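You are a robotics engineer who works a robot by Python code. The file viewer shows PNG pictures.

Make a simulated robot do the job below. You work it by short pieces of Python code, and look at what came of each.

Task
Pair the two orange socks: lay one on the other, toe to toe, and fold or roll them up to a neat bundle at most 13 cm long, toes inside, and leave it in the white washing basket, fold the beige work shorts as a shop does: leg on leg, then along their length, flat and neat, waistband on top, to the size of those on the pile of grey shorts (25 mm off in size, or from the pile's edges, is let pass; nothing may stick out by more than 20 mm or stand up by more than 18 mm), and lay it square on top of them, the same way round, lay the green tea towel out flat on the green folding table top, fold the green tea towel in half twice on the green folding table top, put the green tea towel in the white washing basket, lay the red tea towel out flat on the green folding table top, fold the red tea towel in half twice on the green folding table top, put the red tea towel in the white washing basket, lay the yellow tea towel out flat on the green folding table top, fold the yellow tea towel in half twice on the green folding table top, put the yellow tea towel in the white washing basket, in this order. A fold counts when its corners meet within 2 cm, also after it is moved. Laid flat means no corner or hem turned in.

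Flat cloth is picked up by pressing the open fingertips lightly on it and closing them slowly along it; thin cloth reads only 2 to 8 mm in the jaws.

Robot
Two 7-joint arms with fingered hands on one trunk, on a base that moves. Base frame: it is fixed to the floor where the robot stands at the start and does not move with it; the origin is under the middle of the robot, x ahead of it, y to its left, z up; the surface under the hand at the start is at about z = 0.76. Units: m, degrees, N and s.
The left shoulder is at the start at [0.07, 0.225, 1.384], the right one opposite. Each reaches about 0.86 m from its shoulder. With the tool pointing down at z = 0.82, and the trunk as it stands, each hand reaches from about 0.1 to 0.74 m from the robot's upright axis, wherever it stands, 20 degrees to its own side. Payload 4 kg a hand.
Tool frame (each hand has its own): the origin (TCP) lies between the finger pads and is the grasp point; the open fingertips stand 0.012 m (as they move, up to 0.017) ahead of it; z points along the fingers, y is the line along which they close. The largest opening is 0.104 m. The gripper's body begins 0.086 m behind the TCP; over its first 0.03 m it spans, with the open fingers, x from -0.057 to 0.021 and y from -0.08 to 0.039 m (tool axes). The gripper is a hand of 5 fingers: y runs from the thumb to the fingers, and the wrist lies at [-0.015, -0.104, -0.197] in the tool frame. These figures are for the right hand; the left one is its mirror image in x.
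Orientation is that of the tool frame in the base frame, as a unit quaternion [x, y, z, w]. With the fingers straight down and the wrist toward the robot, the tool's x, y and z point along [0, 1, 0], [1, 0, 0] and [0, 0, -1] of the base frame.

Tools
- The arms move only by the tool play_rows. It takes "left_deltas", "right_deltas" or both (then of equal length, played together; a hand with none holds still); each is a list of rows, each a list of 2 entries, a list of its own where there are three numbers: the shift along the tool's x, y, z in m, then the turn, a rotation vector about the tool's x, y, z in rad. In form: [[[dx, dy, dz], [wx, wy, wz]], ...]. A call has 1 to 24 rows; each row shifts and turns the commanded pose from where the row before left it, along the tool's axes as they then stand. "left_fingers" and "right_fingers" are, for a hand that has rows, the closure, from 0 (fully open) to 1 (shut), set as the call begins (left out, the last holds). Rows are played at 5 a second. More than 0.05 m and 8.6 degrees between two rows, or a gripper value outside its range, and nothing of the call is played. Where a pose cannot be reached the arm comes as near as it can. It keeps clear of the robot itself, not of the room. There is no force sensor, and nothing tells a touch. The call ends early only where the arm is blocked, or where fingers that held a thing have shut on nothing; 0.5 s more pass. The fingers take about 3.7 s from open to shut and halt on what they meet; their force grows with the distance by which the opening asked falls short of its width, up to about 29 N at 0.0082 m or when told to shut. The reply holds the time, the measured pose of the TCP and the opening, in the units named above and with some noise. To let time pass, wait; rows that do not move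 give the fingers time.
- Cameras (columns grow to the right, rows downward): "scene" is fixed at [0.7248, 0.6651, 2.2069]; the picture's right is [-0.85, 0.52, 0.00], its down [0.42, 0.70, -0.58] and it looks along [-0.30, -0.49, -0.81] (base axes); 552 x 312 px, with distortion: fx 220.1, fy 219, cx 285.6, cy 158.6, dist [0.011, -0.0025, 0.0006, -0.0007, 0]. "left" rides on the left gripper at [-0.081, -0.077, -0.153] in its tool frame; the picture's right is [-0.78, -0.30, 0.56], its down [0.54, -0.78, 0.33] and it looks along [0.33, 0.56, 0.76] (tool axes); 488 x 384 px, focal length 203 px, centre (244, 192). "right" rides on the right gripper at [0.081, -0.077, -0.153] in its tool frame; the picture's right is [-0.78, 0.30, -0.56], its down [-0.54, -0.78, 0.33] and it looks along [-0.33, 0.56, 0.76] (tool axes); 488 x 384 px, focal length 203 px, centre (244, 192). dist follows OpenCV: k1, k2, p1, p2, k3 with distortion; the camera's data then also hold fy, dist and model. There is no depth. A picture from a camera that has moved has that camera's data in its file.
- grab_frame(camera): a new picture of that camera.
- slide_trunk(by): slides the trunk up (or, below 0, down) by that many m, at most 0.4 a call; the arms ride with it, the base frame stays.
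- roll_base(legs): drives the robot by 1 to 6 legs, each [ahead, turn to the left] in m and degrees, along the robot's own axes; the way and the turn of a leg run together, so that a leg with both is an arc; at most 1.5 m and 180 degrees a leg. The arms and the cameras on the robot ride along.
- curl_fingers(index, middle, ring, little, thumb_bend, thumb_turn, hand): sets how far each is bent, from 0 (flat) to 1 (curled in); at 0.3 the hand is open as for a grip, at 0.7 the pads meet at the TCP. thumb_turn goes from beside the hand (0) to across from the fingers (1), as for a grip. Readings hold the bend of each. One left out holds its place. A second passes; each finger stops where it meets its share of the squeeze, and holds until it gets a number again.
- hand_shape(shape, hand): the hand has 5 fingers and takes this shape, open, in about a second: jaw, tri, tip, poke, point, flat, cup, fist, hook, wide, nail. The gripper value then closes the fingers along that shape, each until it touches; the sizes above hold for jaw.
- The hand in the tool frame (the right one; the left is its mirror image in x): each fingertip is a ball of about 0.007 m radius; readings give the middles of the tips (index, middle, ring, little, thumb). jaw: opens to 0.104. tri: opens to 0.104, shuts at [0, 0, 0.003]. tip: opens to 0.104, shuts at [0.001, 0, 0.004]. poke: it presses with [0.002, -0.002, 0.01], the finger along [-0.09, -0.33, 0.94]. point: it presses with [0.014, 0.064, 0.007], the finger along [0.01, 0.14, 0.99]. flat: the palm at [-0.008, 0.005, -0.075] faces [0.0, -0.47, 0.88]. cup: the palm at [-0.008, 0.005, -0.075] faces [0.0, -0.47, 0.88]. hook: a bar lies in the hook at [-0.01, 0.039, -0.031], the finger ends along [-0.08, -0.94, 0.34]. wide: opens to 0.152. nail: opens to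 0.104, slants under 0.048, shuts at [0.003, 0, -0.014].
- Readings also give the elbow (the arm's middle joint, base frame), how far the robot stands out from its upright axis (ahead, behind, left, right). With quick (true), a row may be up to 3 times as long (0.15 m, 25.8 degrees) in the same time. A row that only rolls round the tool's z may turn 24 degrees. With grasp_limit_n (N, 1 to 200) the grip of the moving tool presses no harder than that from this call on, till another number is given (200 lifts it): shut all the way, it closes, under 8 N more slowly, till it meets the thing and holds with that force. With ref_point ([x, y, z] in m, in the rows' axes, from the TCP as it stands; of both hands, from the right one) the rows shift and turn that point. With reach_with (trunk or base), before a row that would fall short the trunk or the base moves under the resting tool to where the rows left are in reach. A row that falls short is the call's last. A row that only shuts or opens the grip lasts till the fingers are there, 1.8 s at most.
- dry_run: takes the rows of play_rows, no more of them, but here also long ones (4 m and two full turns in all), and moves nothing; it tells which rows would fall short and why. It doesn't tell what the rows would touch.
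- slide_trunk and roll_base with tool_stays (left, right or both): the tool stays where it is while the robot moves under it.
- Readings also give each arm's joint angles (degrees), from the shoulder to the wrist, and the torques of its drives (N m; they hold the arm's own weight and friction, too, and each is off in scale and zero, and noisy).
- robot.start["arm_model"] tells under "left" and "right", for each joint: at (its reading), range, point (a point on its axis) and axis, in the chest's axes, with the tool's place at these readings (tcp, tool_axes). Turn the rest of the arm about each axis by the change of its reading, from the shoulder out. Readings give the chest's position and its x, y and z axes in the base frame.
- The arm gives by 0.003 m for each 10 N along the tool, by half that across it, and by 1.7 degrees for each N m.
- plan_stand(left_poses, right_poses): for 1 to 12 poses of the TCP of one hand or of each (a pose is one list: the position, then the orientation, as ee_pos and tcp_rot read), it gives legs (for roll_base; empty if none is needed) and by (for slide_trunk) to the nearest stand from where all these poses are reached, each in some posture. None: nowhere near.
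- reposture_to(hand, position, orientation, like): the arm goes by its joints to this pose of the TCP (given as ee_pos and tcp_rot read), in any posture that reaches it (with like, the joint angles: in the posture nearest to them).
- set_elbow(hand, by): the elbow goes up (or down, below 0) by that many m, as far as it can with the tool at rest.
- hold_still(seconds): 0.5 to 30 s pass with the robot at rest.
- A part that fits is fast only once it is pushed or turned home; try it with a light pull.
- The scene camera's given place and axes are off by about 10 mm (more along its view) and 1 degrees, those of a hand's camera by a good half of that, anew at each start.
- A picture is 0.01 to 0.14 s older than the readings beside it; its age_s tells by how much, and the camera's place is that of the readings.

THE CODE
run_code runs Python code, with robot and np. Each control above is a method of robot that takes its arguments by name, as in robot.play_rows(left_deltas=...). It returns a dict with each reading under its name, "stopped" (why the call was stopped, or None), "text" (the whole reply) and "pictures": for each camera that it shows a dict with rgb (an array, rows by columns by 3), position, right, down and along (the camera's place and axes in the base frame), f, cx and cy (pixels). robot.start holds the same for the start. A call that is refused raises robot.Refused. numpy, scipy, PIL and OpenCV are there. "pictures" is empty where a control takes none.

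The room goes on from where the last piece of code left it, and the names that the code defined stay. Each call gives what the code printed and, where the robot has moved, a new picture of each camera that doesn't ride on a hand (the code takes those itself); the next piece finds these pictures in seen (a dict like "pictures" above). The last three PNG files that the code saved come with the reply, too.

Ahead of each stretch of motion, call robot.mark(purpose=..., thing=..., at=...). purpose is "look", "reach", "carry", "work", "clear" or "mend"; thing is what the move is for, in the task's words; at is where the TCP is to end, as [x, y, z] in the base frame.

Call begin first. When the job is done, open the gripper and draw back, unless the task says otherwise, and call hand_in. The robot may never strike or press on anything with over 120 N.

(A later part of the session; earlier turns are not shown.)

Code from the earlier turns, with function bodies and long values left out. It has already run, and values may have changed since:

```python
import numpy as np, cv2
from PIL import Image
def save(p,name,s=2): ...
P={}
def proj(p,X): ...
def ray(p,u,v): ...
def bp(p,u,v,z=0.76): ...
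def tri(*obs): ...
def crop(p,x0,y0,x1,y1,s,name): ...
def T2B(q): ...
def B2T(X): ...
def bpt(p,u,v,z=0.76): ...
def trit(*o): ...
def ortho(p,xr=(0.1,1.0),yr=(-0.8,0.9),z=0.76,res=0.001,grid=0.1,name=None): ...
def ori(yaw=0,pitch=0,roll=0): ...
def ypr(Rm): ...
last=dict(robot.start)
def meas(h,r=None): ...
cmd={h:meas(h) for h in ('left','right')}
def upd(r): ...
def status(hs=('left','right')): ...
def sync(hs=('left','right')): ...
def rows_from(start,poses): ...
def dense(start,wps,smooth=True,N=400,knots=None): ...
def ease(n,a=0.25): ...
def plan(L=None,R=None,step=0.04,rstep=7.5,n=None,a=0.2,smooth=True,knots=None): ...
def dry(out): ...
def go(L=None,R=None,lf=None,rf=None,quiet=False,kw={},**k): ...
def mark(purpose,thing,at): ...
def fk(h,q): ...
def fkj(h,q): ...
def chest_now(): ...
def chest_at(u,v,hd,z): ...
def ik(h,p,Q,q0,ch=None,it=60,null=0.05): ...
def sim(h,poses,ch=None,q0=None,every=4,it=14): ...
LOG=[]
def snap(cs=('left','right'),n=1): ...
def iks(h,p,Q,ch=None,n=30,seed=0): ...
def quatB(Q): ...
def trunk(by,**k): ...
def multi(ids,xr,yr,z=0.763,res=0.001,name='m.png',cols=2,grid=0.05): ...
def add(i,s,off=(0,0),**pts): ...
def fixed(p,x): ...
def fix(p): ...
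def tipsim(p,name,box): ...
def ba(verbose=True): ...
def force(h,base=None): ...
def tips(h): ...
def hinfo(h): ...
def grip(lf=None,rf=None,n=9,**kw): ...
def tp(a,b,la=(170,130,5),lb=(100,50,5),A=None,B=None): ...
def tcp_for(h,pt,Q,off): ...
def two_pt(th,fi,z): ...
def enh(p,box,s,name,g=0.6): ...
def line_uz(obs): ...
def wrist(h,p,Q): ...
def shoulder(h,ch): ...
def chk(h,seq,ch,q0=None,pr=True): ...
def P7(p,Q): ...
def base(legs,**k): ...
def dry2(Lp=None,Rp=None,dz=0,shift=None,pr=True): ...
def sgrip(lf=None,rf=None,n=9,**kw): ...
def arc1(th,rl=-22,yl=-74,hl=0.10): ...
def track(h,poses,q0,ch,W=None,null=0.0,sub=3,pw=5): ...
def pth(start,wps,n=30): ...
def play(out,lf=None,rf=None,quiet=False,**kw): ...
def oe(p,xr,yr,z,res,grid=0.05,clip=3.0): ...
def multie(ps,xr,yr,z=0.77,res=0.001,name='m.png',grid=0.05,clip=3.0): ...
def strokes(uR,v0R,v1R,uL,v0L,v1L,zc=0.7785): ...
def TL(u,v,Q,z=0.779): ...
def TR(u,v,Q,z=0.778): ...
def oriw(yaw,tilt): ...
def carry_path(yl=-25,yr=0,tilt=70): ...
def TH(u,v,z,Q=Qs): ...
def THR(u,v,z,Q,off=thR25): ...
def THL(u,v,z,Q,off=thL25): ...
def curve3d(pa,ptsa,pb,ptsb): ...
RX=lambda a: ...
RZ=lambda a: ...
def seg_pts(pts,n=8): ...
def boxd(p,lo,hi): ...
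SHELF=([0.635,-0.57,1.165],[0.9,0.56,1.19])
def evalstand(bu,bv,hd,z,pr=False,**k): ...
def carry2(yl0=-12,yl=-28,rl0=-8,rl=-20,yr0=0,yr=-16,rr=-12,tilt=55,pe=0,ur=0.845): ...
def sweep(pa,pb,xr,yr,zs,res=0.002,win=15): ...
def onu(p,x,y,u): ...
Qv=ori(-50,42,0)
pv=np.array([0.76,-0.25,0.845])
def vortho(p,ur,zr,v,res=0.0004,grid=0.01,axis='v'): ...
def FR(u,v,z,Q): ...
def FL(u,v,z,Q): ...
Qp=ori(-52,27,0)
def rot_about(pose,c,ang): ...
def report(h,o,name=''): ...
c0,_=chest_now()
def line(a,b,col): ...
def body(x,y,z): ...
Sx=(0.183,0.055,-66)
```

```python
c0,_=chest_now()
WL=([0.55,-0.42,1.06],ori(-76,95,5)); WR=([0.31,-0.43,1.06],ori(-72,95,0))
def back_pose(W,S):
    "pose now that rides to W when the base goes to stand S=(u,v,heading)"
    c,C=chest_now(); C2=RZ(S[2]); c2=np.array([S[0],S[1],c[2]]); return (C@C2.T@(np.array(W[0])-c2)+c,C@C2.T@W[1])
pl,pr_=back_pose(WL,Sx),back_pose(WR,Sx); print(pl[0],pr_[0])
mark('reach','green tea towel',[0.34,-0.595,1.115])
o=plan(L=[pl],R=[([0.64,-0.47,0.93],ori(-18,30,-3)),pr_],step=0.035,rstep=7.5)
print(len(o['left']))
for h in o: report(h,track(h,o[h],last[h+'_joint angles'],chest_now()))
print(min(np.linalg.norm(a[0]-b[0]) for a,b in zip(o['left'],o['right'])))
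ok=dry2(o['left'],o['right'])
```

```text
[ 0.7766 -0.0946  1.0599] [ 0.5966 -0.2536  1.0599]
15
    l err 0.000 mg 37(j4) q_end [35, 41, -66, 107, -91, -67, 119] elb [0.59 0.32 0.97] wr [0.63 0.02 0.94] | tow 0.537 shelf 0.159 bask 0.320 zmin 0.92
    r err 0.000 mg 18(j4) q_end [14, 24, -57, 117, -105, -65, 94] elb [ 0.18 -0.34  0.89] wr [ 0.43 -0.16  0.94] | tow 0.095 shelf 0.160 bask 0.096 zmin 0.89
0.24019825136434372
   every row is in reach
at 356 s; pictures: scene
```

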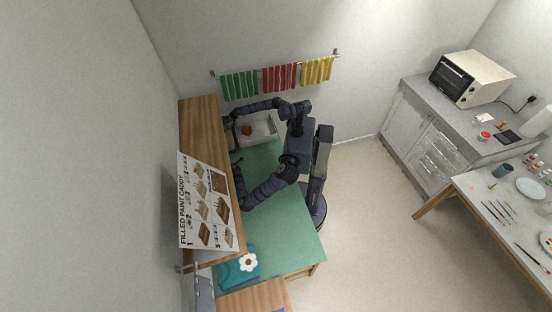

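```python
play(o,lf=0.5,rf=0.5)
base([[-0.014,-38.6]])
snap(('left','right'),4); save(P['left'],'l.png',2); save(P['right'],'r.png',2)
```

```text
left T [ 0.7763 -0.0936  1.0598] ypr [ 143.    84.9 -174.7] err mm [-0.4  1.1 -0.1] gap 0.0504 elbow [0.587 0.323 0.971] q [34.8, 41.2, -66.1, 107.7, -91.0, -67.3, 118.7]
right T [ 0.5959 -0.2541  1.061 ] ypr [149.3  85.1 177.9] err mm [-0.7 -0.4  1.1] gap 0.0496 elbow [ 0.176 -0.336  0.885] q [14.4, 24.1, -56.3, 117.2, -104.2, -65.1, 94.2]
 t 359.2 base [0.1976, -0.0036, -41.6] chest [0.1925 0.043  1.1804] stopped None
left T [ 0.5641 -0.4103  1.0596] ypr [ 104.1   84.9 -173. ] err mm [0. 0. 0.] gap 0.0504 elbow [0.667 0.036 0.971] q [34.7, 41.2, -66.0, 107.8, -91.0, -67.4, 118.6]
right T [ 0.3238 -0.4286  1.06  ] ypr [111.9  85.2 178. ] err mm [0. 0. 0.] gap 0.0496 elbow [-0.06  -0.239  0.885] q [14.3, 24.2, -56.4, 117.2, -104.2, -65.1, 94.3]
 t 365.6 base [0.1893, 0.0038, -78.7] chest [0.1832 0.0521 1.1804] stopped stopped in leg 1: the robot was blocked (the scanner: something stands in the base's way); the commanded pose is now the measured one
base T [0.1825 0.0504] -64.4
at 366 s; pictures: scene, l.png, r.png
```

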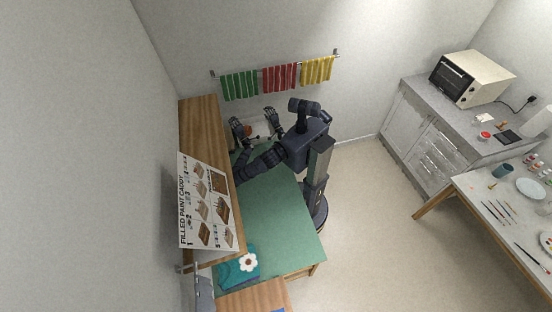

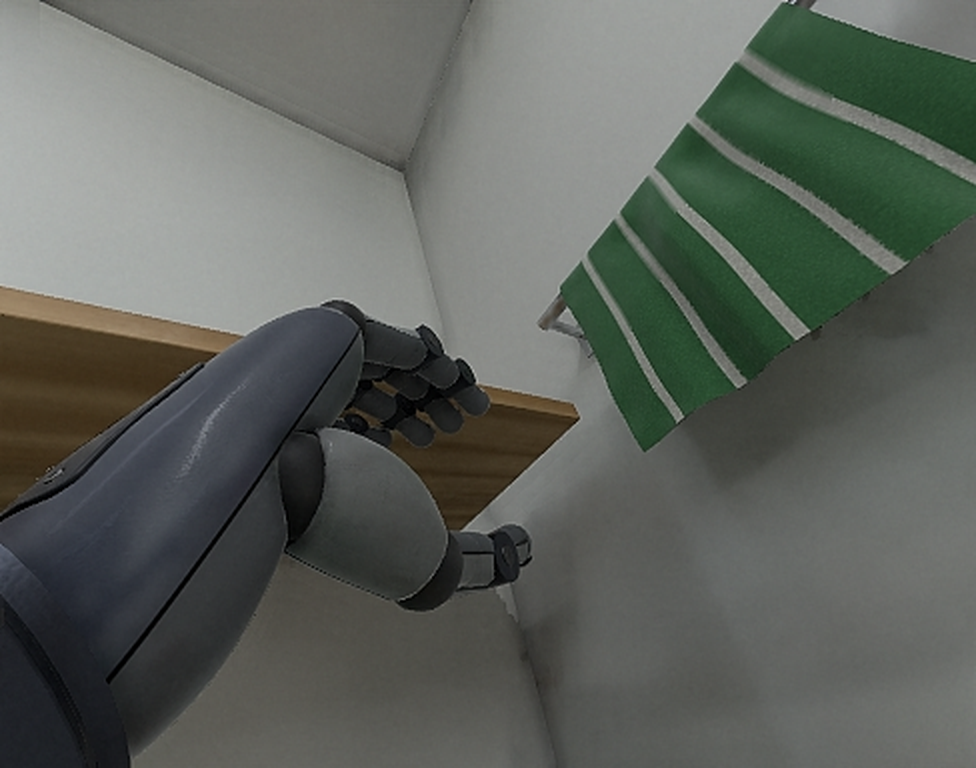

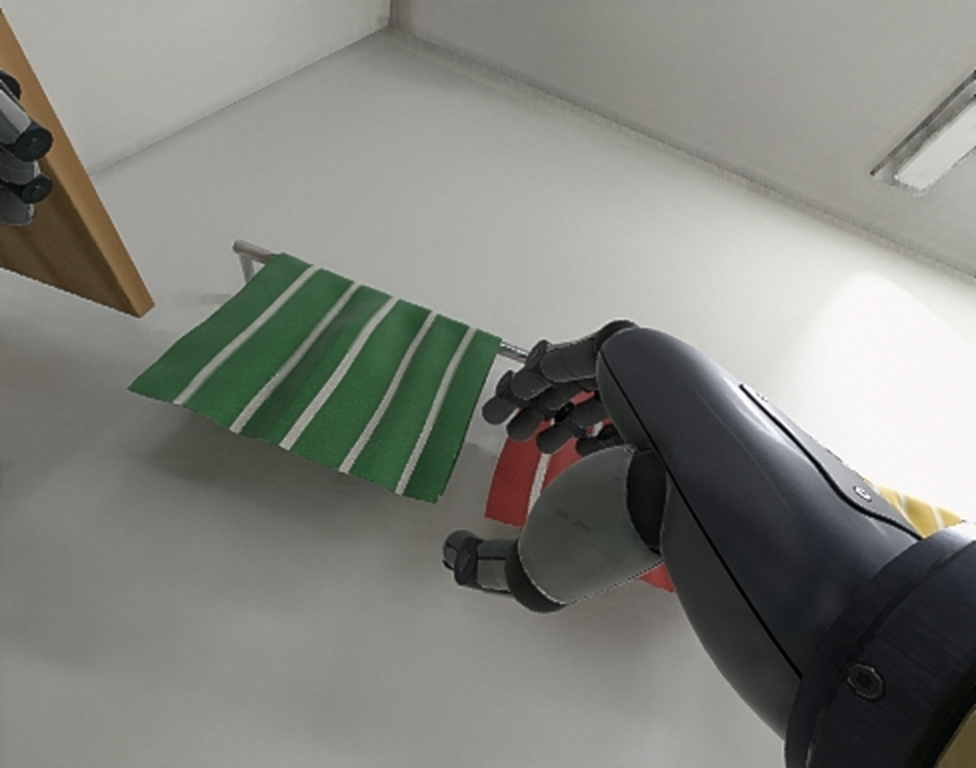

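```python
l,r=P['left'],P['right']; print(B2T(l['position']),B2T(r['position']))
def refine(p,x,y,w=5):
    g=p['rgb'].astype(np.float32); g=(g[...,1]-0.5*(g[...,0]+g[...,2])) 
    c=np.array([[[x-0.5,y-0.5]]],np.float32); cv2.cornerSubPix(g,c,(w,w),(-1,-1),(3,30,0.01)); return c[0,0]+0.5
print('far corner',trit((l,323,225.5),(r,64,195)))
print('s1',trit((l,341,209.5),(r,89,201.5)),'s2',trit((l,371,192),(r,117,215)),'s3',trit((l,402,168),(r,142.5,224)),'s4',trit((l,448,134),(r,172,235.5)))
print('top far',trit((l,280,145),(r,139,127)),'top near',trit((l,393,2),(r,250,169)))
for i in (137,138,139,140,141,142):
    p=LOG[i]; print(i,p['cam'],B2T(p['position']).round(2))
Image.fromarray(np.vstack([vortho(p,(0.2,0.68),(1.04,1.34),-0.595,res=0.0006,grid=0.02) for p in (l,r)])).save('a.png')
enh(r,(190,160,280,275),8,'b.png')
```

```text
[ 0.44   -0.3129  0.9784] [ 0.352  -0.2617  0.9754]
far corner (array([ 0.5906, -0.5931,  1.1037]), [0.003, 0.003])
s1 (array([ 0.5537, -0.5941,  1.1079]), [0.0025, 0.0025]) s2 (array([ 0.5109, -0.6086,  1.1089]), [0.0026, 0.0026]) s3 (array([ 0.4647, -0.6022,  1.1073]), [0.0027, 0.0027]) s4 (array([ 0.4127, -0.6017,  1.1068]), [0.0031, 0.0031])
top far (array([ 0.5825, -0.5867,  1.2974]), [0.0028, 0.0028]) top near (array([ 0.3242, -0.5963,  1.3139]), [0.0003, 0.0003])
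137 left [ 0.28 -0.1   1.02]
138 right [ 0.24 -0.04  0.88]
139 left [ 0.28 -0.1   1.02]
140 right [ 0.22 -0.07  0.86]
141 left [ 0.36 -0.07  1.07]
142 right [ 0.32 -0.13  1.04]
at 366 s; pictures: a.png, b.png
```

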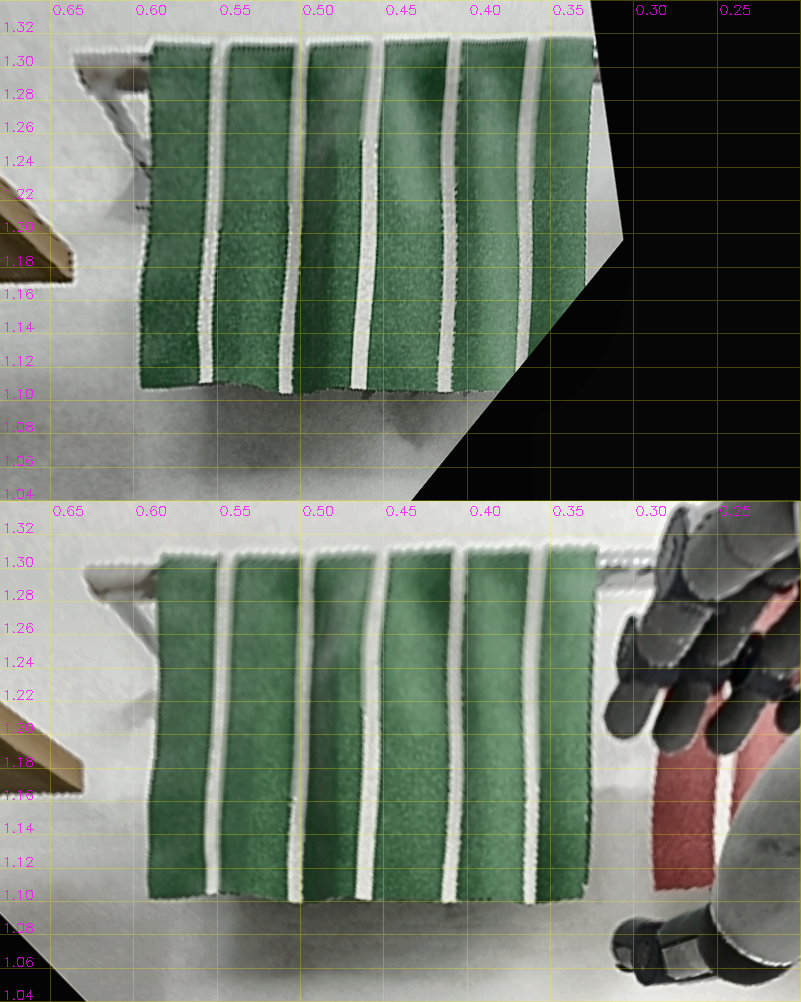

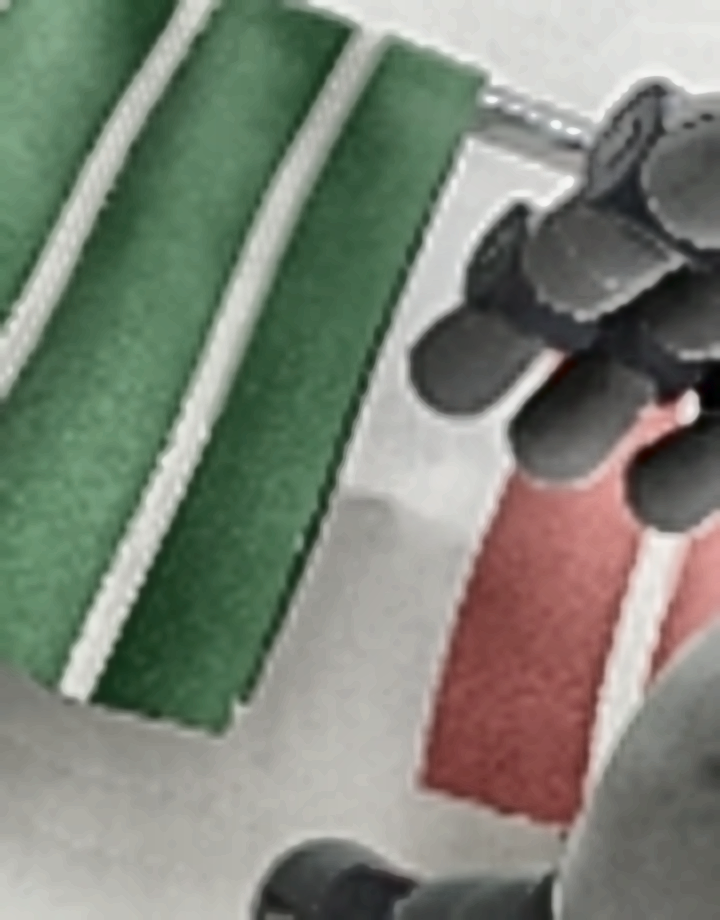

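```python
th50=np.array([0,-0.0325,0.003])
print(np.array(last['left_fingertips'])[4],np.array(last['right_fingertips'])[4])
QLt=ori(-78,118,10); QRt=ori(-80,120,0)
def TP(h,u,v,z,Q,off=th50): return (tcp_for(h,[u,v,z],Q,off),Q)
o=plan(L=[TP('left',0.574,-0.575,1.075,QLt)],R=[TP('right',0.35,-0.575,1.075,QRt)],step=0.025,rstep=6)
full={h:o[h]+[TP(h,u,-0.612,1.116,Q)] for h,u,Q in (('left',0.574,QLt),('right',0.35,QRt))}
for h in o: report(h,track(h,full[h],last[h+'_joint angles'],chest_now()))
if dry2(full['left'],full['right']):
    play(o); snap(('left','right'),4); save(P['left'],'l.png',2); save(P['right'],'r.png',2)
```

```text
[ 0.0002 -0.0335  0.0027] [ 0.001  -0.0331  0.0036]
    l err 0.000 mg 19(j7) q_end [61, 4, -67, 40, -108, -80, 153] elb [ 0.55 -0.17  1.02] wr [ 0.52 -0.48  0.96] | tow 0.170 shelf 0.131 bask 0.073 zmin 0.92
    r err 0.000 mg 28(j4) q_end [42, 17, -52, 76, -119, -74, 120] elb [ 0.03 -0.34  0.95] wr [ 0.31 -0.48  0.95] | tow 0.173 shelf 0.387 bask 0.068 zmin 0.89
   every row is in reach
left T [ 0.5695 -0.5579  1.1023] ypr [ 101.7   61.9 -169.9] err mm [-0.3 -0.3 -0. ] gap 0.0504 elbow [ 0.566 -0.142  0.994] q [54.1, 9.3, -67.4, 49.0, -109.9, -82.6, 150.4]
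right T [ 0.3472 -0.556   1.1025] ypr [  99.5   59.9 -179.5] err mm [0.5 0.5 0.9] gap 0.0496 elbow [ 0.024 -0.324  0.931] q [36.7, 17.1, -54.3, 78.1, -121.5, -78.9, 117.9]
 t 367.6 base [0.1893, 0.0039, -78.7] chest [0.1833 0.0523 1.1804] stopped None
at 368 s; pictures: scene, l.png, r.png
```

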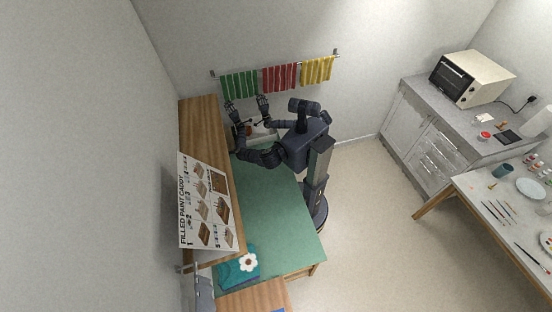

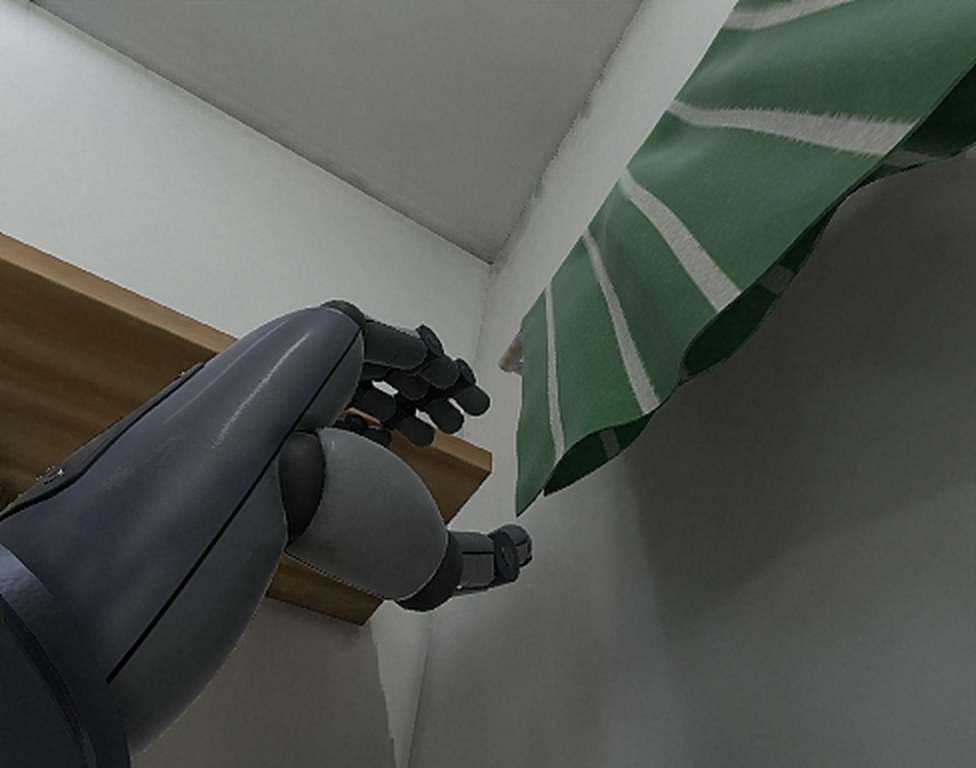

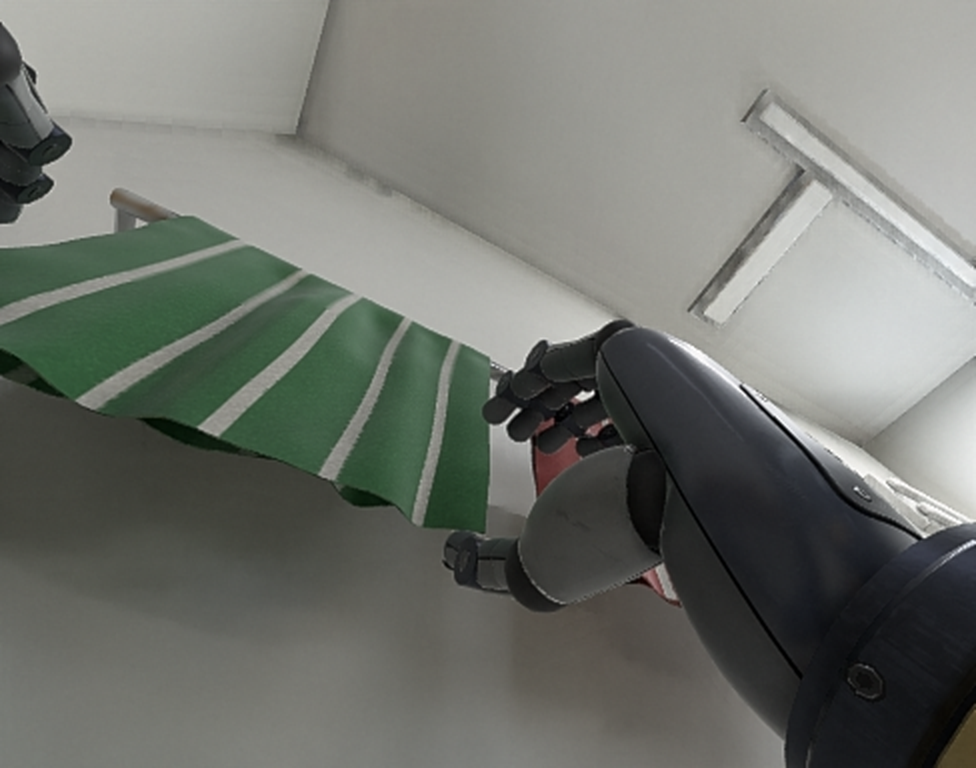

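```python
l2,r2=P['left'],P['right']
print('far corner',trit((l,323,225.5),(l2,258.5,258)),'s1',trit((l,341,209.5),(l2,280,228.5)),'s2',trit((l,371,192),(l2,324.5,206)),'s3',trit((l,402,168),(l2,364.5,151)))
print('near corner',trit((r,218.5,251.5),(r2,242.5,267)),'s5',trit((r,199.5,247),(r2,208.5,262)),'s4',trit((r,172,235.5),(r2,163.5,238.5)),'s3',trit((r,142.5,224),(r2,105,216)),'s2',trit((r,117,215),(r2,44,202.5)))
print('s3 LR',trit((l2,364.5,151),(r2,105,216)),'s2 LR',trit((l2,324.5,206),(r2,44,202.5)))
for z in (1.104,1.115,1.125): print(z,'back far corner',bpt(l2,272.5,247.5,z),'back s1',bpt(l2,305,229,z),'back near',bpt(r2,195,252,z),bpt(r2,177,252,z))
enh(l2,(240,180,360,280),7,'a.png'); enh(r2,(150,200,270,300),7,'b.png')
```

```text
far corner (array([ 0.5901, -0.5883,  1.1042]), [0.0003, 0.0003]) s1 (array([ 0.5502, -0.584 ,  1.1062]), [0.0009, 0.0009]) s2 (array([ 0.51  , -0.5976,  1.1064]), [0.0008, 0.0008]) s3 (array([ 0.4639, -0.585 ,  1.1023]), [0.0002, 0.0002])
near corner (array([ 0.3299, -0.5885,  1.1005]), [0.0002, 0.0002]) s5 (array([ 0.3621, -0.598 ,  1.1003]), [0.0003, 0.0003]) s4 (array([ 0.4096, -0.5873,  1.0983]), [0.0004, 0.0004]) s3 (array([ 0.4588, -0.5864,  1.0986]), [0.0004, 0.0004]) s2 (array([ 0.5055, -0.5999,  1.1029]), [0.0001, 0.0001])
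s3 LR (array([ 0.4615, -0.5856,  1.1002]), [0.0027, 0.0027]) s2 LR (array([ 0.504 , -0.5921,  1.0971]), [0.0028, 0.0028])
1.104 back far corner [ 0.5705 -0.5906  1.104 ] back s1 [ 0.5364 -0.5995  1.104 ] back near [ 0.3781 -0.5954  1.104 ] [ 0.3932 -0.6034  1.104 ]
1.115 back far corner [ 0.5811 -0.5986  1.115 ] back s1 [ 0.544  -0.6082  1.115 ] back near [ 0.3755 -0.607   1.115 ] [ 0.3917 -0.6157  1.115 ]
1.125 back far corner [ 0.5907 -0.6058  1.125 ] back s1 [ 0.5509 -0.6162  1.125 ] back near [ 0.3731 -0.6176  1.125 ] [ 0.3904 -0.6268  1.125 ]
at 368 s; pictures: a.png, b.png
```

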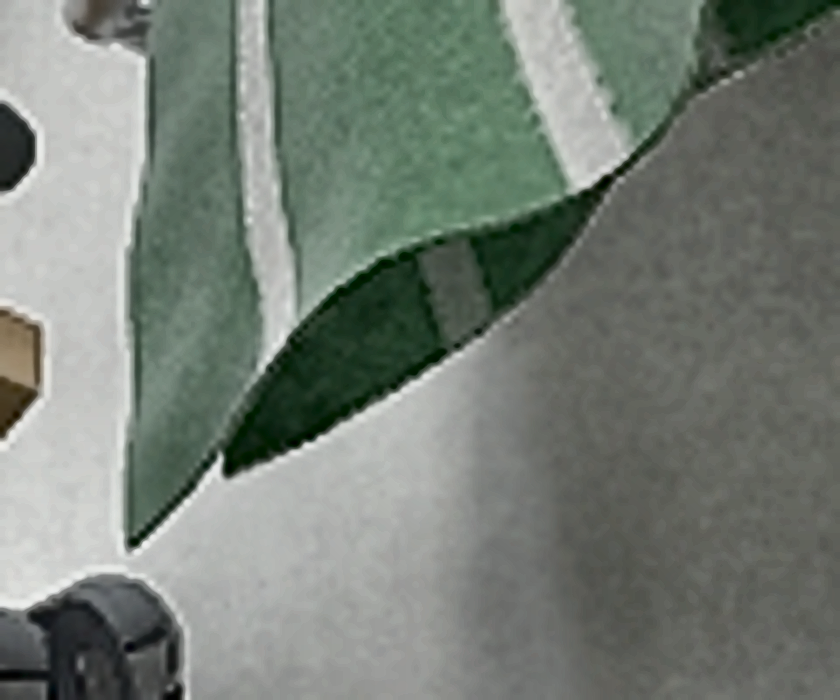

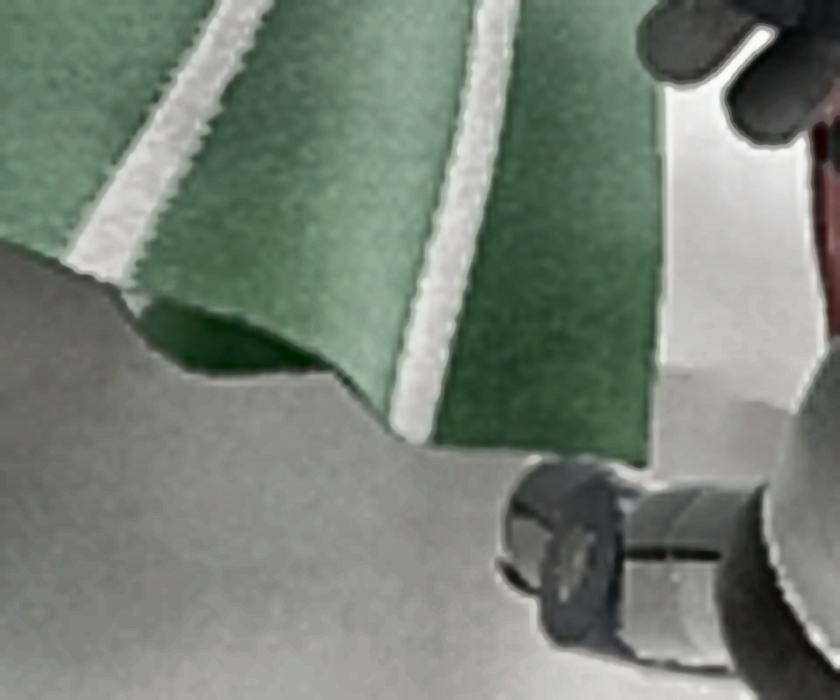

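```python
thLp=np.array([0.571,-0.600,1.114]); thRp=np.array([0.349,-0.607,1.110])
go(L=[TP('left',0.572,-0.602,1.088,QLt),TP('left',*thLp,QLt)],R=[TP('right',0.349,-0.609,1.085,QRt),TP('right',*thRp,QRt)],step=0.012)
snap(('left','right'),3); l3,r3=P['left'],P['right']
enh(l3,(200,150,360,310),5,'a.png'); enh(r3,(150,150,310,310),5,'b.png')
```

```text
left T [ 0.5669 -0.583   1.141 ] ypr [ 101.5   62.1 -169.7] err mm [ 0.1 -0.3 -0.3] gap 0.0504 elbow [ 0.559 -0.162  1.015] q [58.5, 6.8, -66.4, 46.4, -108.5, -79.0, 150.1]
right T [ 0.346  -0.5888  1.137 ] ypr [  99.4   60.  -179.6] err mm [ 0.2 -0.4  0.4] gap 0.0496 elbow [ 0.028 -0.343  0.948] q [41.1, 17.8, -52.4, 76.8, -118.7, -75.0, 119.3]
 t 369.6 base [0.1893, 0.0039, -78.7] chest [0.1833 0.0521 1.1804] stopped None
at 370 s; pictures: scene, a.png, b.png
```

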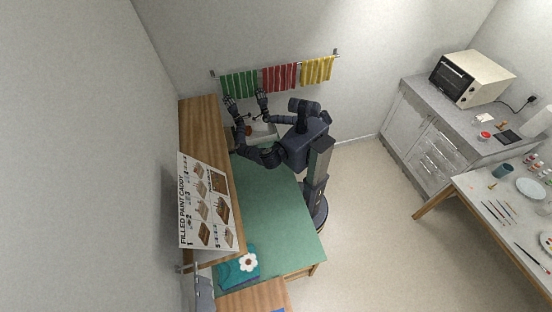

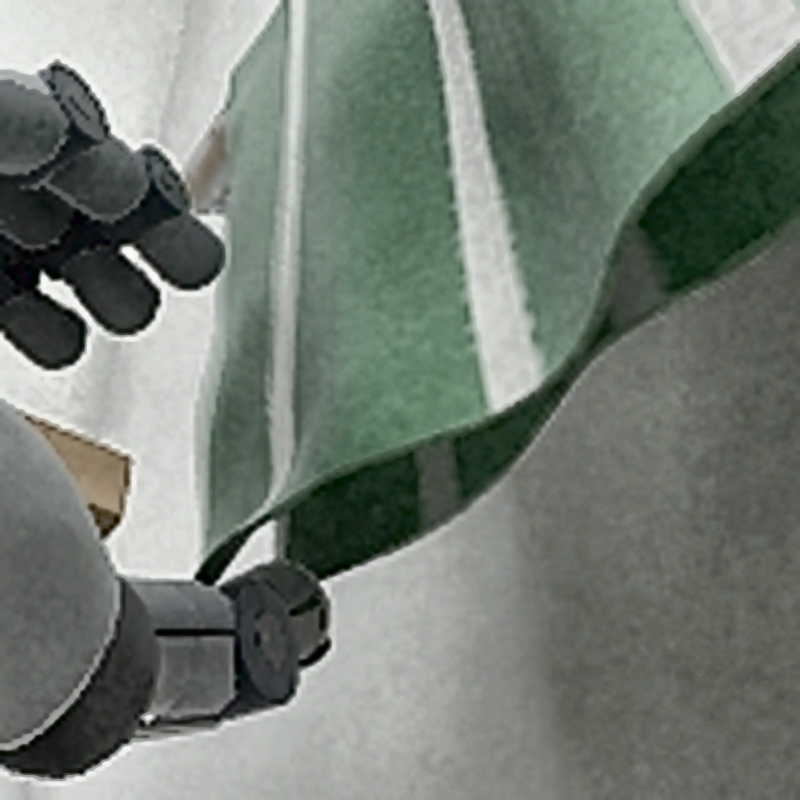

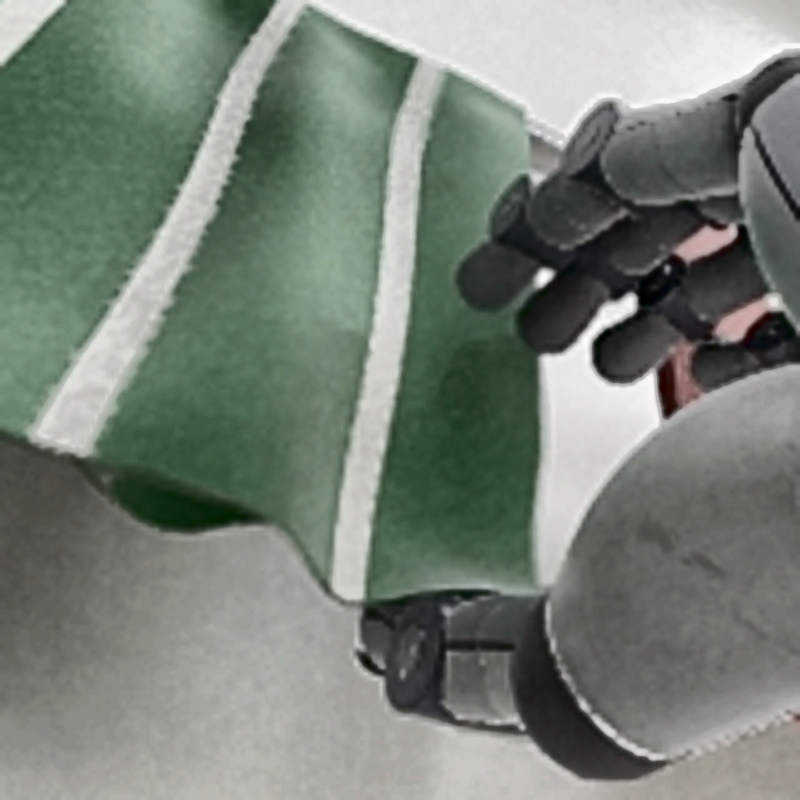

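```python
def close_on_thumb(d=0.020,n=10):
    o={}
    for h in ('left','right'):
        p,Q=cmd[h]; o[h]=[(p-Q[:,1]*d*min(1,(i+1)/(n-1)),Q) for i in range(n)]
    try: play(o,lf=1.0,rf=1.0)
    except RuntimeError as e: print(e)
close_on_thumb(); hinfo('left'); hinfo('right')
snap(('left','right'),3); l3,r3=P['left'],P['right']
enh(l3,(180,130,360,310),4,'a.png'); enh(r3,(130,130,310,310),4,'b.png')
```

```text
left T [ 0.5686 -0.5921  1.1239] ypr [ 101.7   62.  -169.9] err mm [-0.2 -0.3  0.3] gap 0.0 elbow [ 0.54  -0.174  1.019] q [59.3, 2.9, -67.2, 37.1, -109.4, -81.7, 154.9]
right T [ 0.3474 -0.5983  1.1195] ypr [  99.5   60.  -179.5] err mm [-0.  -0.   0.2] gap 0.0 elbow [ 0.035 -0.343  0.949] q [41.6, 16.7, -53.2, 71.8, -119.5, -77.5, 122.5]
 t 373.3 base [0.1893, 0.0038, -78.7] chest [0.1832 0.0521 1.1804] stopped None
left tips tool [[-0.0054, 0.0058, 0.0044], [0.0117, 0.0008, 0.0055], [0.0262, -0.0002, 0.0009], [0.0423, 0.0018, -0.0129], [-0.001, -0.0063, 0.0052]] bend [0.66, 0.71, 0.72, 0.72, 0.7, 1.0] 
   tip bottom z [1.1245 1.1192 1.115  1.109  1.1138] tau [20.07, -0.57, 3.58, 3.96, -0.18, -0.32, 0.0]
right tips tool [[0.0051, 0.0059, 0.0048], [-0.0083, 0.003, 0.0052], [-0.0279, -0.0002, 0.001], [-0.0429, 0.002, -0.0123], [-0.0002, -0.0059, 0.0048]] bend [0.67, 0.7, 0.72, 0.71, 0.7, 1.0] 
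   tip bottom z [1.12   1.1177 1.113  1.1083 1.1098] tau [16.37, 0.22, 3.71, 7.75, -0.33, -0.09, -0.01]
at 374 s; pictures: scene, a.png, b.png
```

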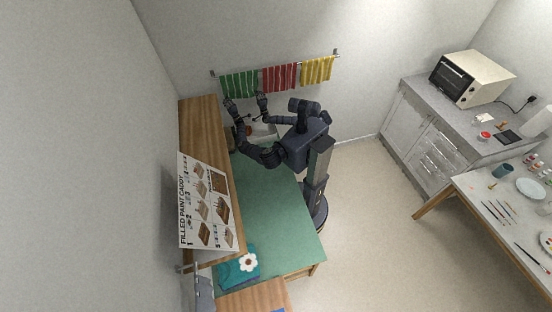

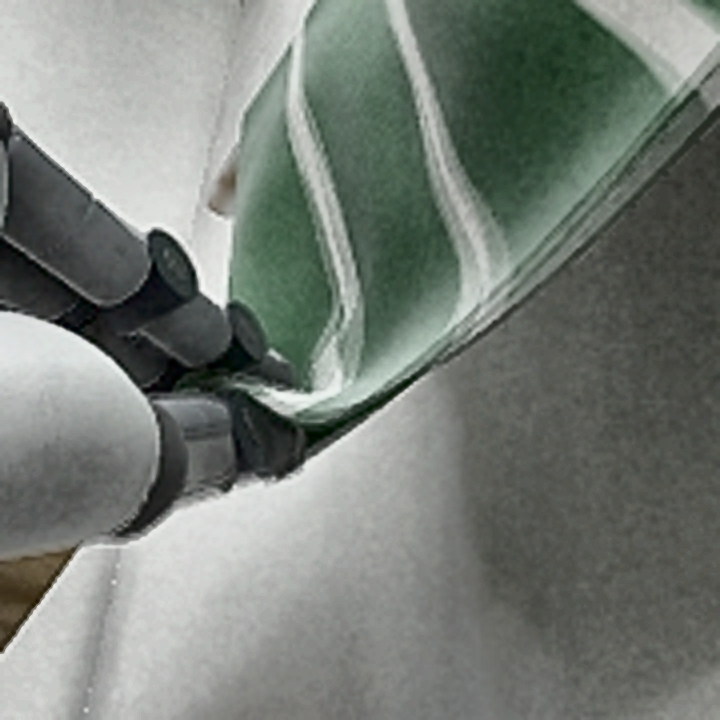

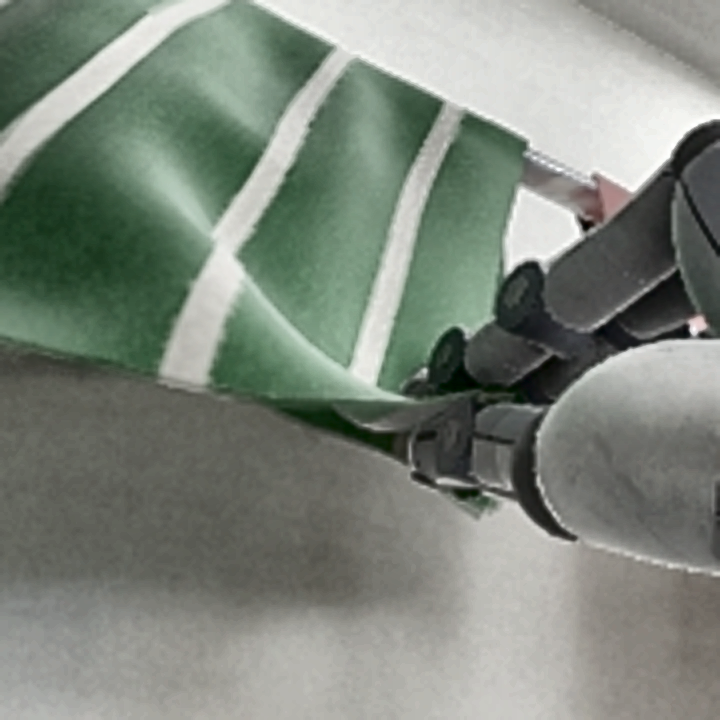

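```python
def hand_pts(h,p,Q):
    s=-1 if h=='left' else 1
    return np.array([p+Q@np.array([s*x,y,z]) for x in (0.024,-0.058) for y,z in ((0.045,-0.03),(0.05,-0.09),(0.039,-0.12),(-0.08,-0.1),(0,0.01))])
for vend,zend,du,pt in ((-0.43,1.30,-0.03,80),(-0.45,1.29,-0.04,85),(-0.47,1.28,-0.04,90)):
    o=plan(L=[([0.558,-0.53,1.155],ori(-76,108,10)),([0.57+du,vend,zend],ori(-72,pt,5))],R=[([0.334,-0.535,1.152],ori(-78,108,0)),([0.344+du,vend-0.01,zend],ori(-74,pt,0))],step=0.025)
    print(vend,zend,len(o['left']),'hand-shelf',min(boxd(hand_pts('left',*x),*SHELF).min() for x in o['left']).round(3))
    for h in o: report(h,track(h,o[h],last[h+'_joint angles'],chest_now()))
```

```text
-0.43 1.3 14 hand-shelf 0.022
    l err 0.000 mg 17(j4) q_end [61, 32, -46, 127, -23, -67, 59] elb [ 0.67 -0.08  1.05] wr [ 0.47 -0.23  1.23] | tow 0.189 shelf 0.060 bask 0.097 zmin 0.94
    r err 0.000 mg 7(j4) q_end [43, -2, -37, 137, -46, -75, 22] elb [ 0.13 -0.31  0.95] wr [ 0.24 -0.24  1.23] | tow 0.190 shelf 0.380 bask 0.088 zmin 0.90
-0.45 1.29 13 hand-shelf 0.022
    l err 0.000 mg 20(j7) q_end [57, 28, -48, 122, -35, -61, 64] elb [ 0.66 -0.08  1.03] wr [ 0.46 -0.25  1.2 ] | tow 0.189 shelf 0.085 bask 0.097 zmin 0.94
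    r err 0.000 mg 7(j4) q_end [39, 7, -36, 137, -48, -67, 32] elb [ 0.08 -0.32  0.94] wr [ 0.23 -0.27  1.2 ] | tow 0.190 shelf 0.384 bask 0.088 zmin 0.90
-0.47 1.28 12 hand-shelf 0.022
    l err 0.000 mg 20(j7) q_end [55, 26, -49, 116, -47, -56, 73] elb [ 0.65 -0.08  1.02] wr [ 0.47 -0.28  1.18] | tow 0.189 shelf 0.103 bask 0.097 zmin 0.94
    r err 0.000 mg 11(j4) q_end [37, 13, -36, 133, -54, -59, 43] elb [ 0.05 -0.32  0.93] wr [ 0.24 -0.29  1.18] | tow 0.190 shelf 0.385 bask 0.088 zmin 0.91
at 374 s; pictures: none, as the robot has not moved
```

```python
def roll_path(S,legs,n=12):
    out=[np.array(S,float)]
    for d,a in legs:
        for i in range(n):
            u,v,h=out[-1]; hm=np.radians(h+a/n/2); out.append(np.array([u+d/n*np.cos(hm),v+d/n*np.sin(hm),h+a/n]))
    return np.array(out)
def stand():
    c,C=chest_now(); return np.array([c[0],c[1],np.degrees(np.arctan2(C[1,0],C[0,0]))])
def ride(p,S0,S): return RZ(S[2]-S0[2])@(np.array(p)-[S0[0],S0[1],0])+[S[0],S[1],0]
S0=stand(); print(S0)
HL=np.array([0.53,-0.47,1.28]); HR=np.array([0.304,-0.48,1.28])
for legs in ([[-0.50,64.4]],[[-0.40,64.4],[-0.1,0]],[[-0.33,54],[-0.16,0]],[[-0.28,45],[-0.22,19.4]],[[-0.2,35],[-0.3,15]]):
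    Pth=roll_path(S0,legs); L_=np.array([ride(HL,S0,s) for s in Pth]); R_=np.array([ride(HR,S0,s) for s in Pth])
    print(legs,'end',Pth[-1].round(3),'L max u %.3f'%L_[:,0].max(),'L end',L_[-1].round(2),'R end',R_[-1].round(2))
# room behind
p=P['scene']
for nm,(x,y,z) in dict(counter_near_corner=(452,181,0.76),counter_foot=(380,135,0.0),leg=(413,218,0.0),counter_top=(401,81,0.9),cfoot2=(437,200,0.0)).items(): print(nm,bpt(p,x,y,z).round(2))
```

```text
[  0.1832   0.0521 -64.2856]
[[-0.5, 64.4]] end [-0.219  0.304  0.114] L max u 0.599 L end [0.4  0.39 1.28] R end [0.31 0.18 1.28]
[[-0.4, 64.4], [-0.1, 0]] end [-0.238  0.253  0.114] L max u 0.624 L end [0.38 0.34 1.28] R end [0.29 0.13 1.28]
[[-0.33, 54], [-0.16, 0]] end [ -0.227   0.273 -10.286] L max u 0.626 L end [0.4  0.25 1.28] R end [0.27 0.06 1.28]
[[-0.28, 45], [-0.22, 19.4]] end [-0.236  0.27   0.114] L max u 0.624 L end [0.38 0.36 1.28] R end [0.3  0.15 1.28]
[[-0.2, 35], [-0.3, 15]] end [ -0.229   0.307 -14.286] L max u 0.634 L end [0.39 0.24 1.28] R end [0.26 0.06 1.28]
counter_near_corner [-0.86  0.39  0.76]
counter_foot [-1.2  -0.69  0.  ]
leg [-0.92  0.41  0.  ]
counter_top [-1.05 -0.63  0.9 ]
cfoot2 [-1.28  0.32  0.  ]
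at 374 s; pictures: none, as the robot has not moved
```

```python
mark('carry','green tea towel',[0.69,0.065,0.78])
o=plan(L=[([0.558,-0.53,1.155],ori(-76,108,10)),([0.53,-0.47,1.28],ori(-72,90,5))],R=[([0.334,-0.535,1.152],ori(-78,108,0)),([0.304,-0.48,1.28],ori(-74,90,0))],step=0.022)
if dry2(o['left'],o['right']):
    play(o); snap(('left','right','scene'),2); save(P['left'],'l.png',2); save(P['right'],'r.png',2); crop(P['scene'],190,30,380,250,4,'s.png')
```

```text
every row is in reach
left T [ 0.5295 -0.4705  1.2804] ypr [-139.6   89.6   72.5] err mm [-0.5 -0.5  0.4] gap 0.0 elbow [ 0.652 -0.085  1.025] q [56.5, 27.5, -51.2, 116.2, -46.9, -57.3, 73.8]
right T [ 0.3039 -0.4798  1.2803] ypr [ 105.3   89.7 -179. ] err mm [-0.1  0.2  0.3] gap 0.0 elbow [ 0.043 -0.324  0.932] q [37.2, 13.3, -36.8, 133.2, -54.1, -59.6, 43.7]
 t 377.0 base [0.1893, 0.0039, -78.7] chest [0.1833 0.0519 1.1801] stopped None
at 377 s; pictures: scene, l.png, r.png, s.png
```

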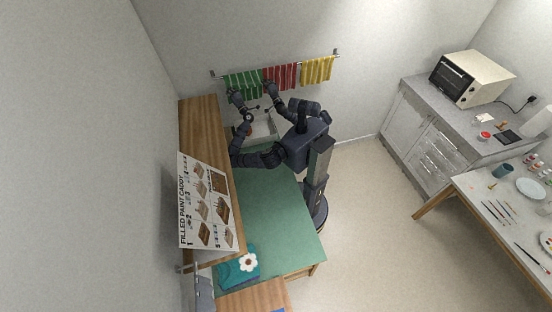

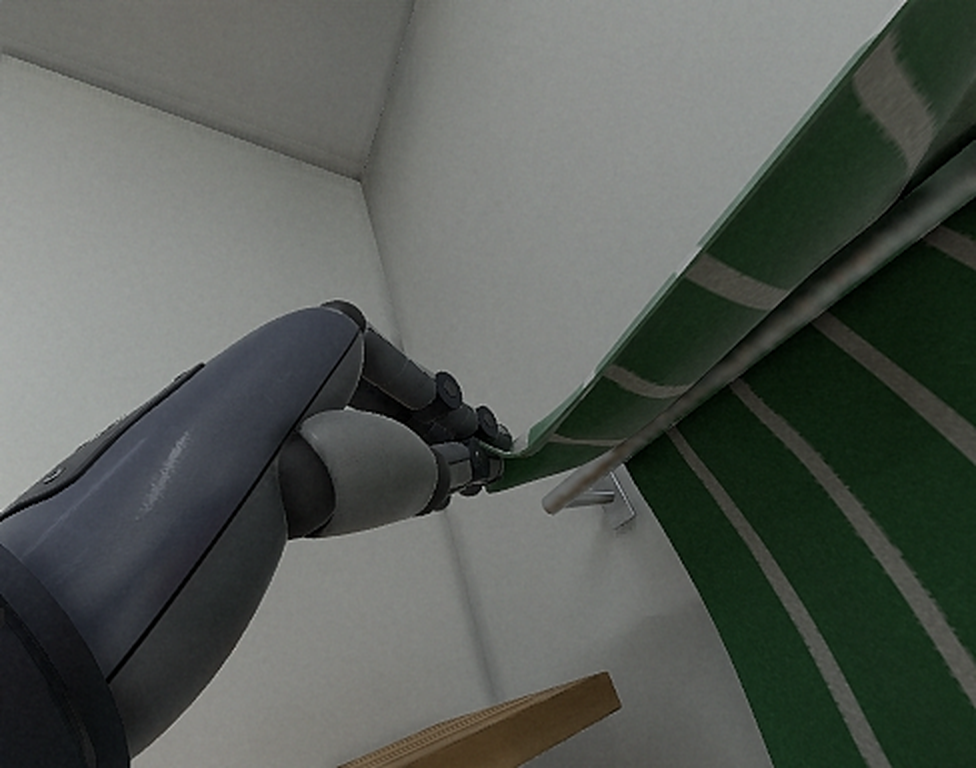

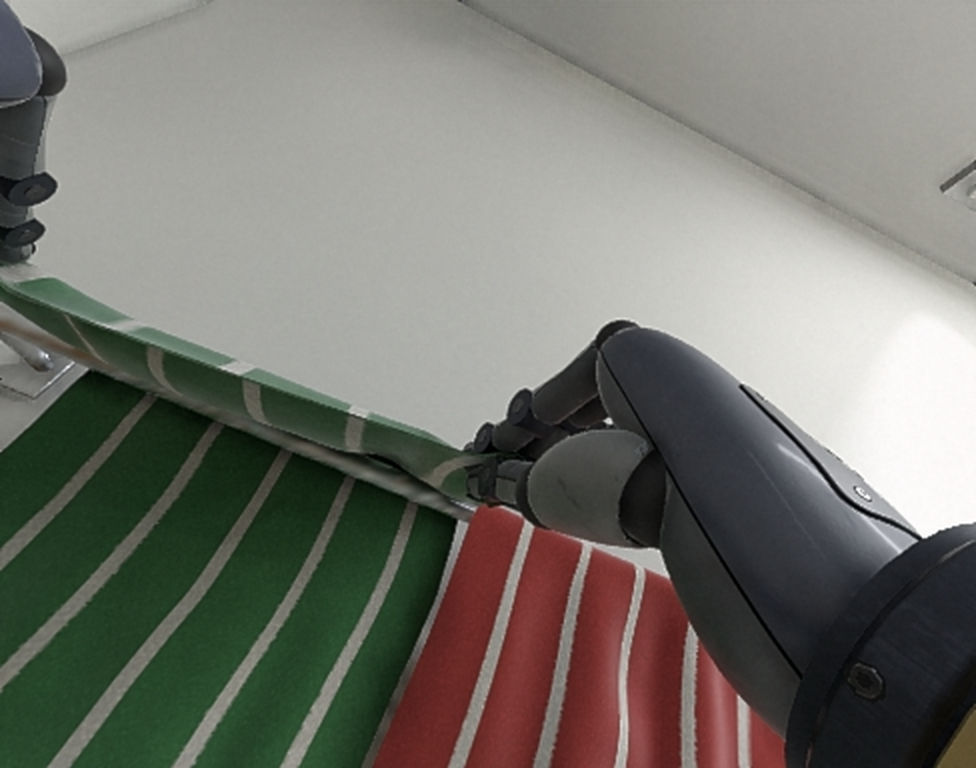

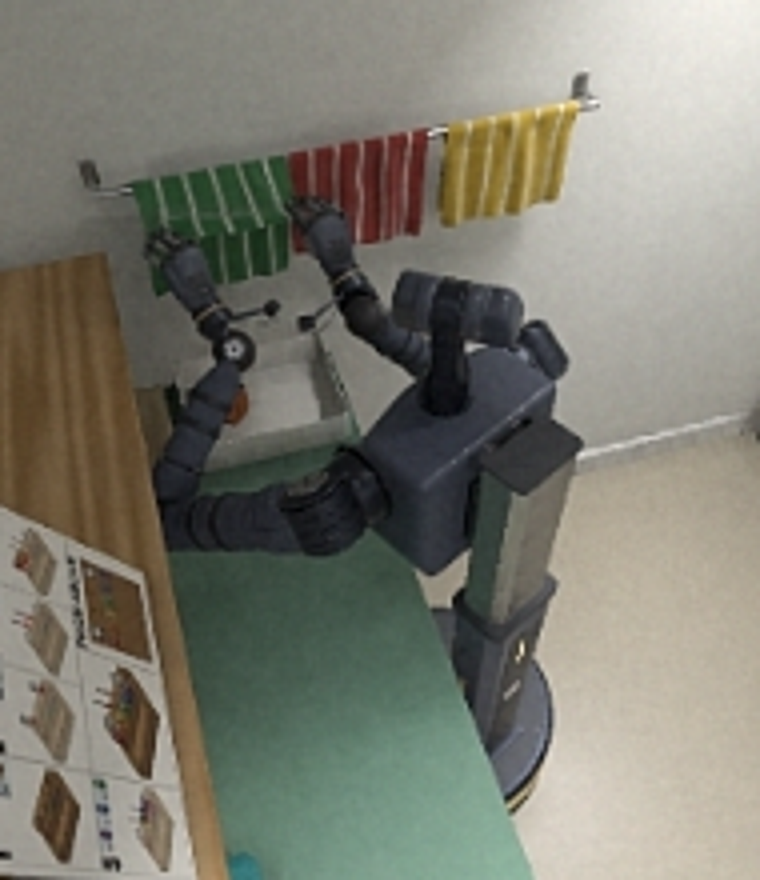

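```python
base([[-0.43,64.3],[-0.07,0]])
snap(('left','right','scene'),2); save(P['left'],'l.png',2); save(P['right'],'r.png',2); crop(P['scene'],190,30,400,290,4,'s.png')
```

```text
left T [0.3943 0.3512 1.279 ] ypr [-66.   89.6  62.8] err mm [0. 0. 0.] gap 0.0 elbow [0.1   0.631 1.025] q [56.4, 27.5, -51.1, 116.2, -46.9, -57.2, 73.8]
right T [0.3037 0.1446 1.2789] ypr [ 20.5  89.8 -30.6] err mm [0. 0. 0.] gap 0.0 elbow [ 0.048 -0.02   0.932] q [37.4, 13.1, -36.8, 133.3, -53.7, -60.0, 43.0]
 t 381.6 base [-0.1537, 0.3169, -14.6] chest [-0.2273  0.2704  1.1801] stopped None
base T [-0.2272  0.2691] -0.29999999999999893
at 382 s; pictures: scene, l.png, r.png, s.png
```

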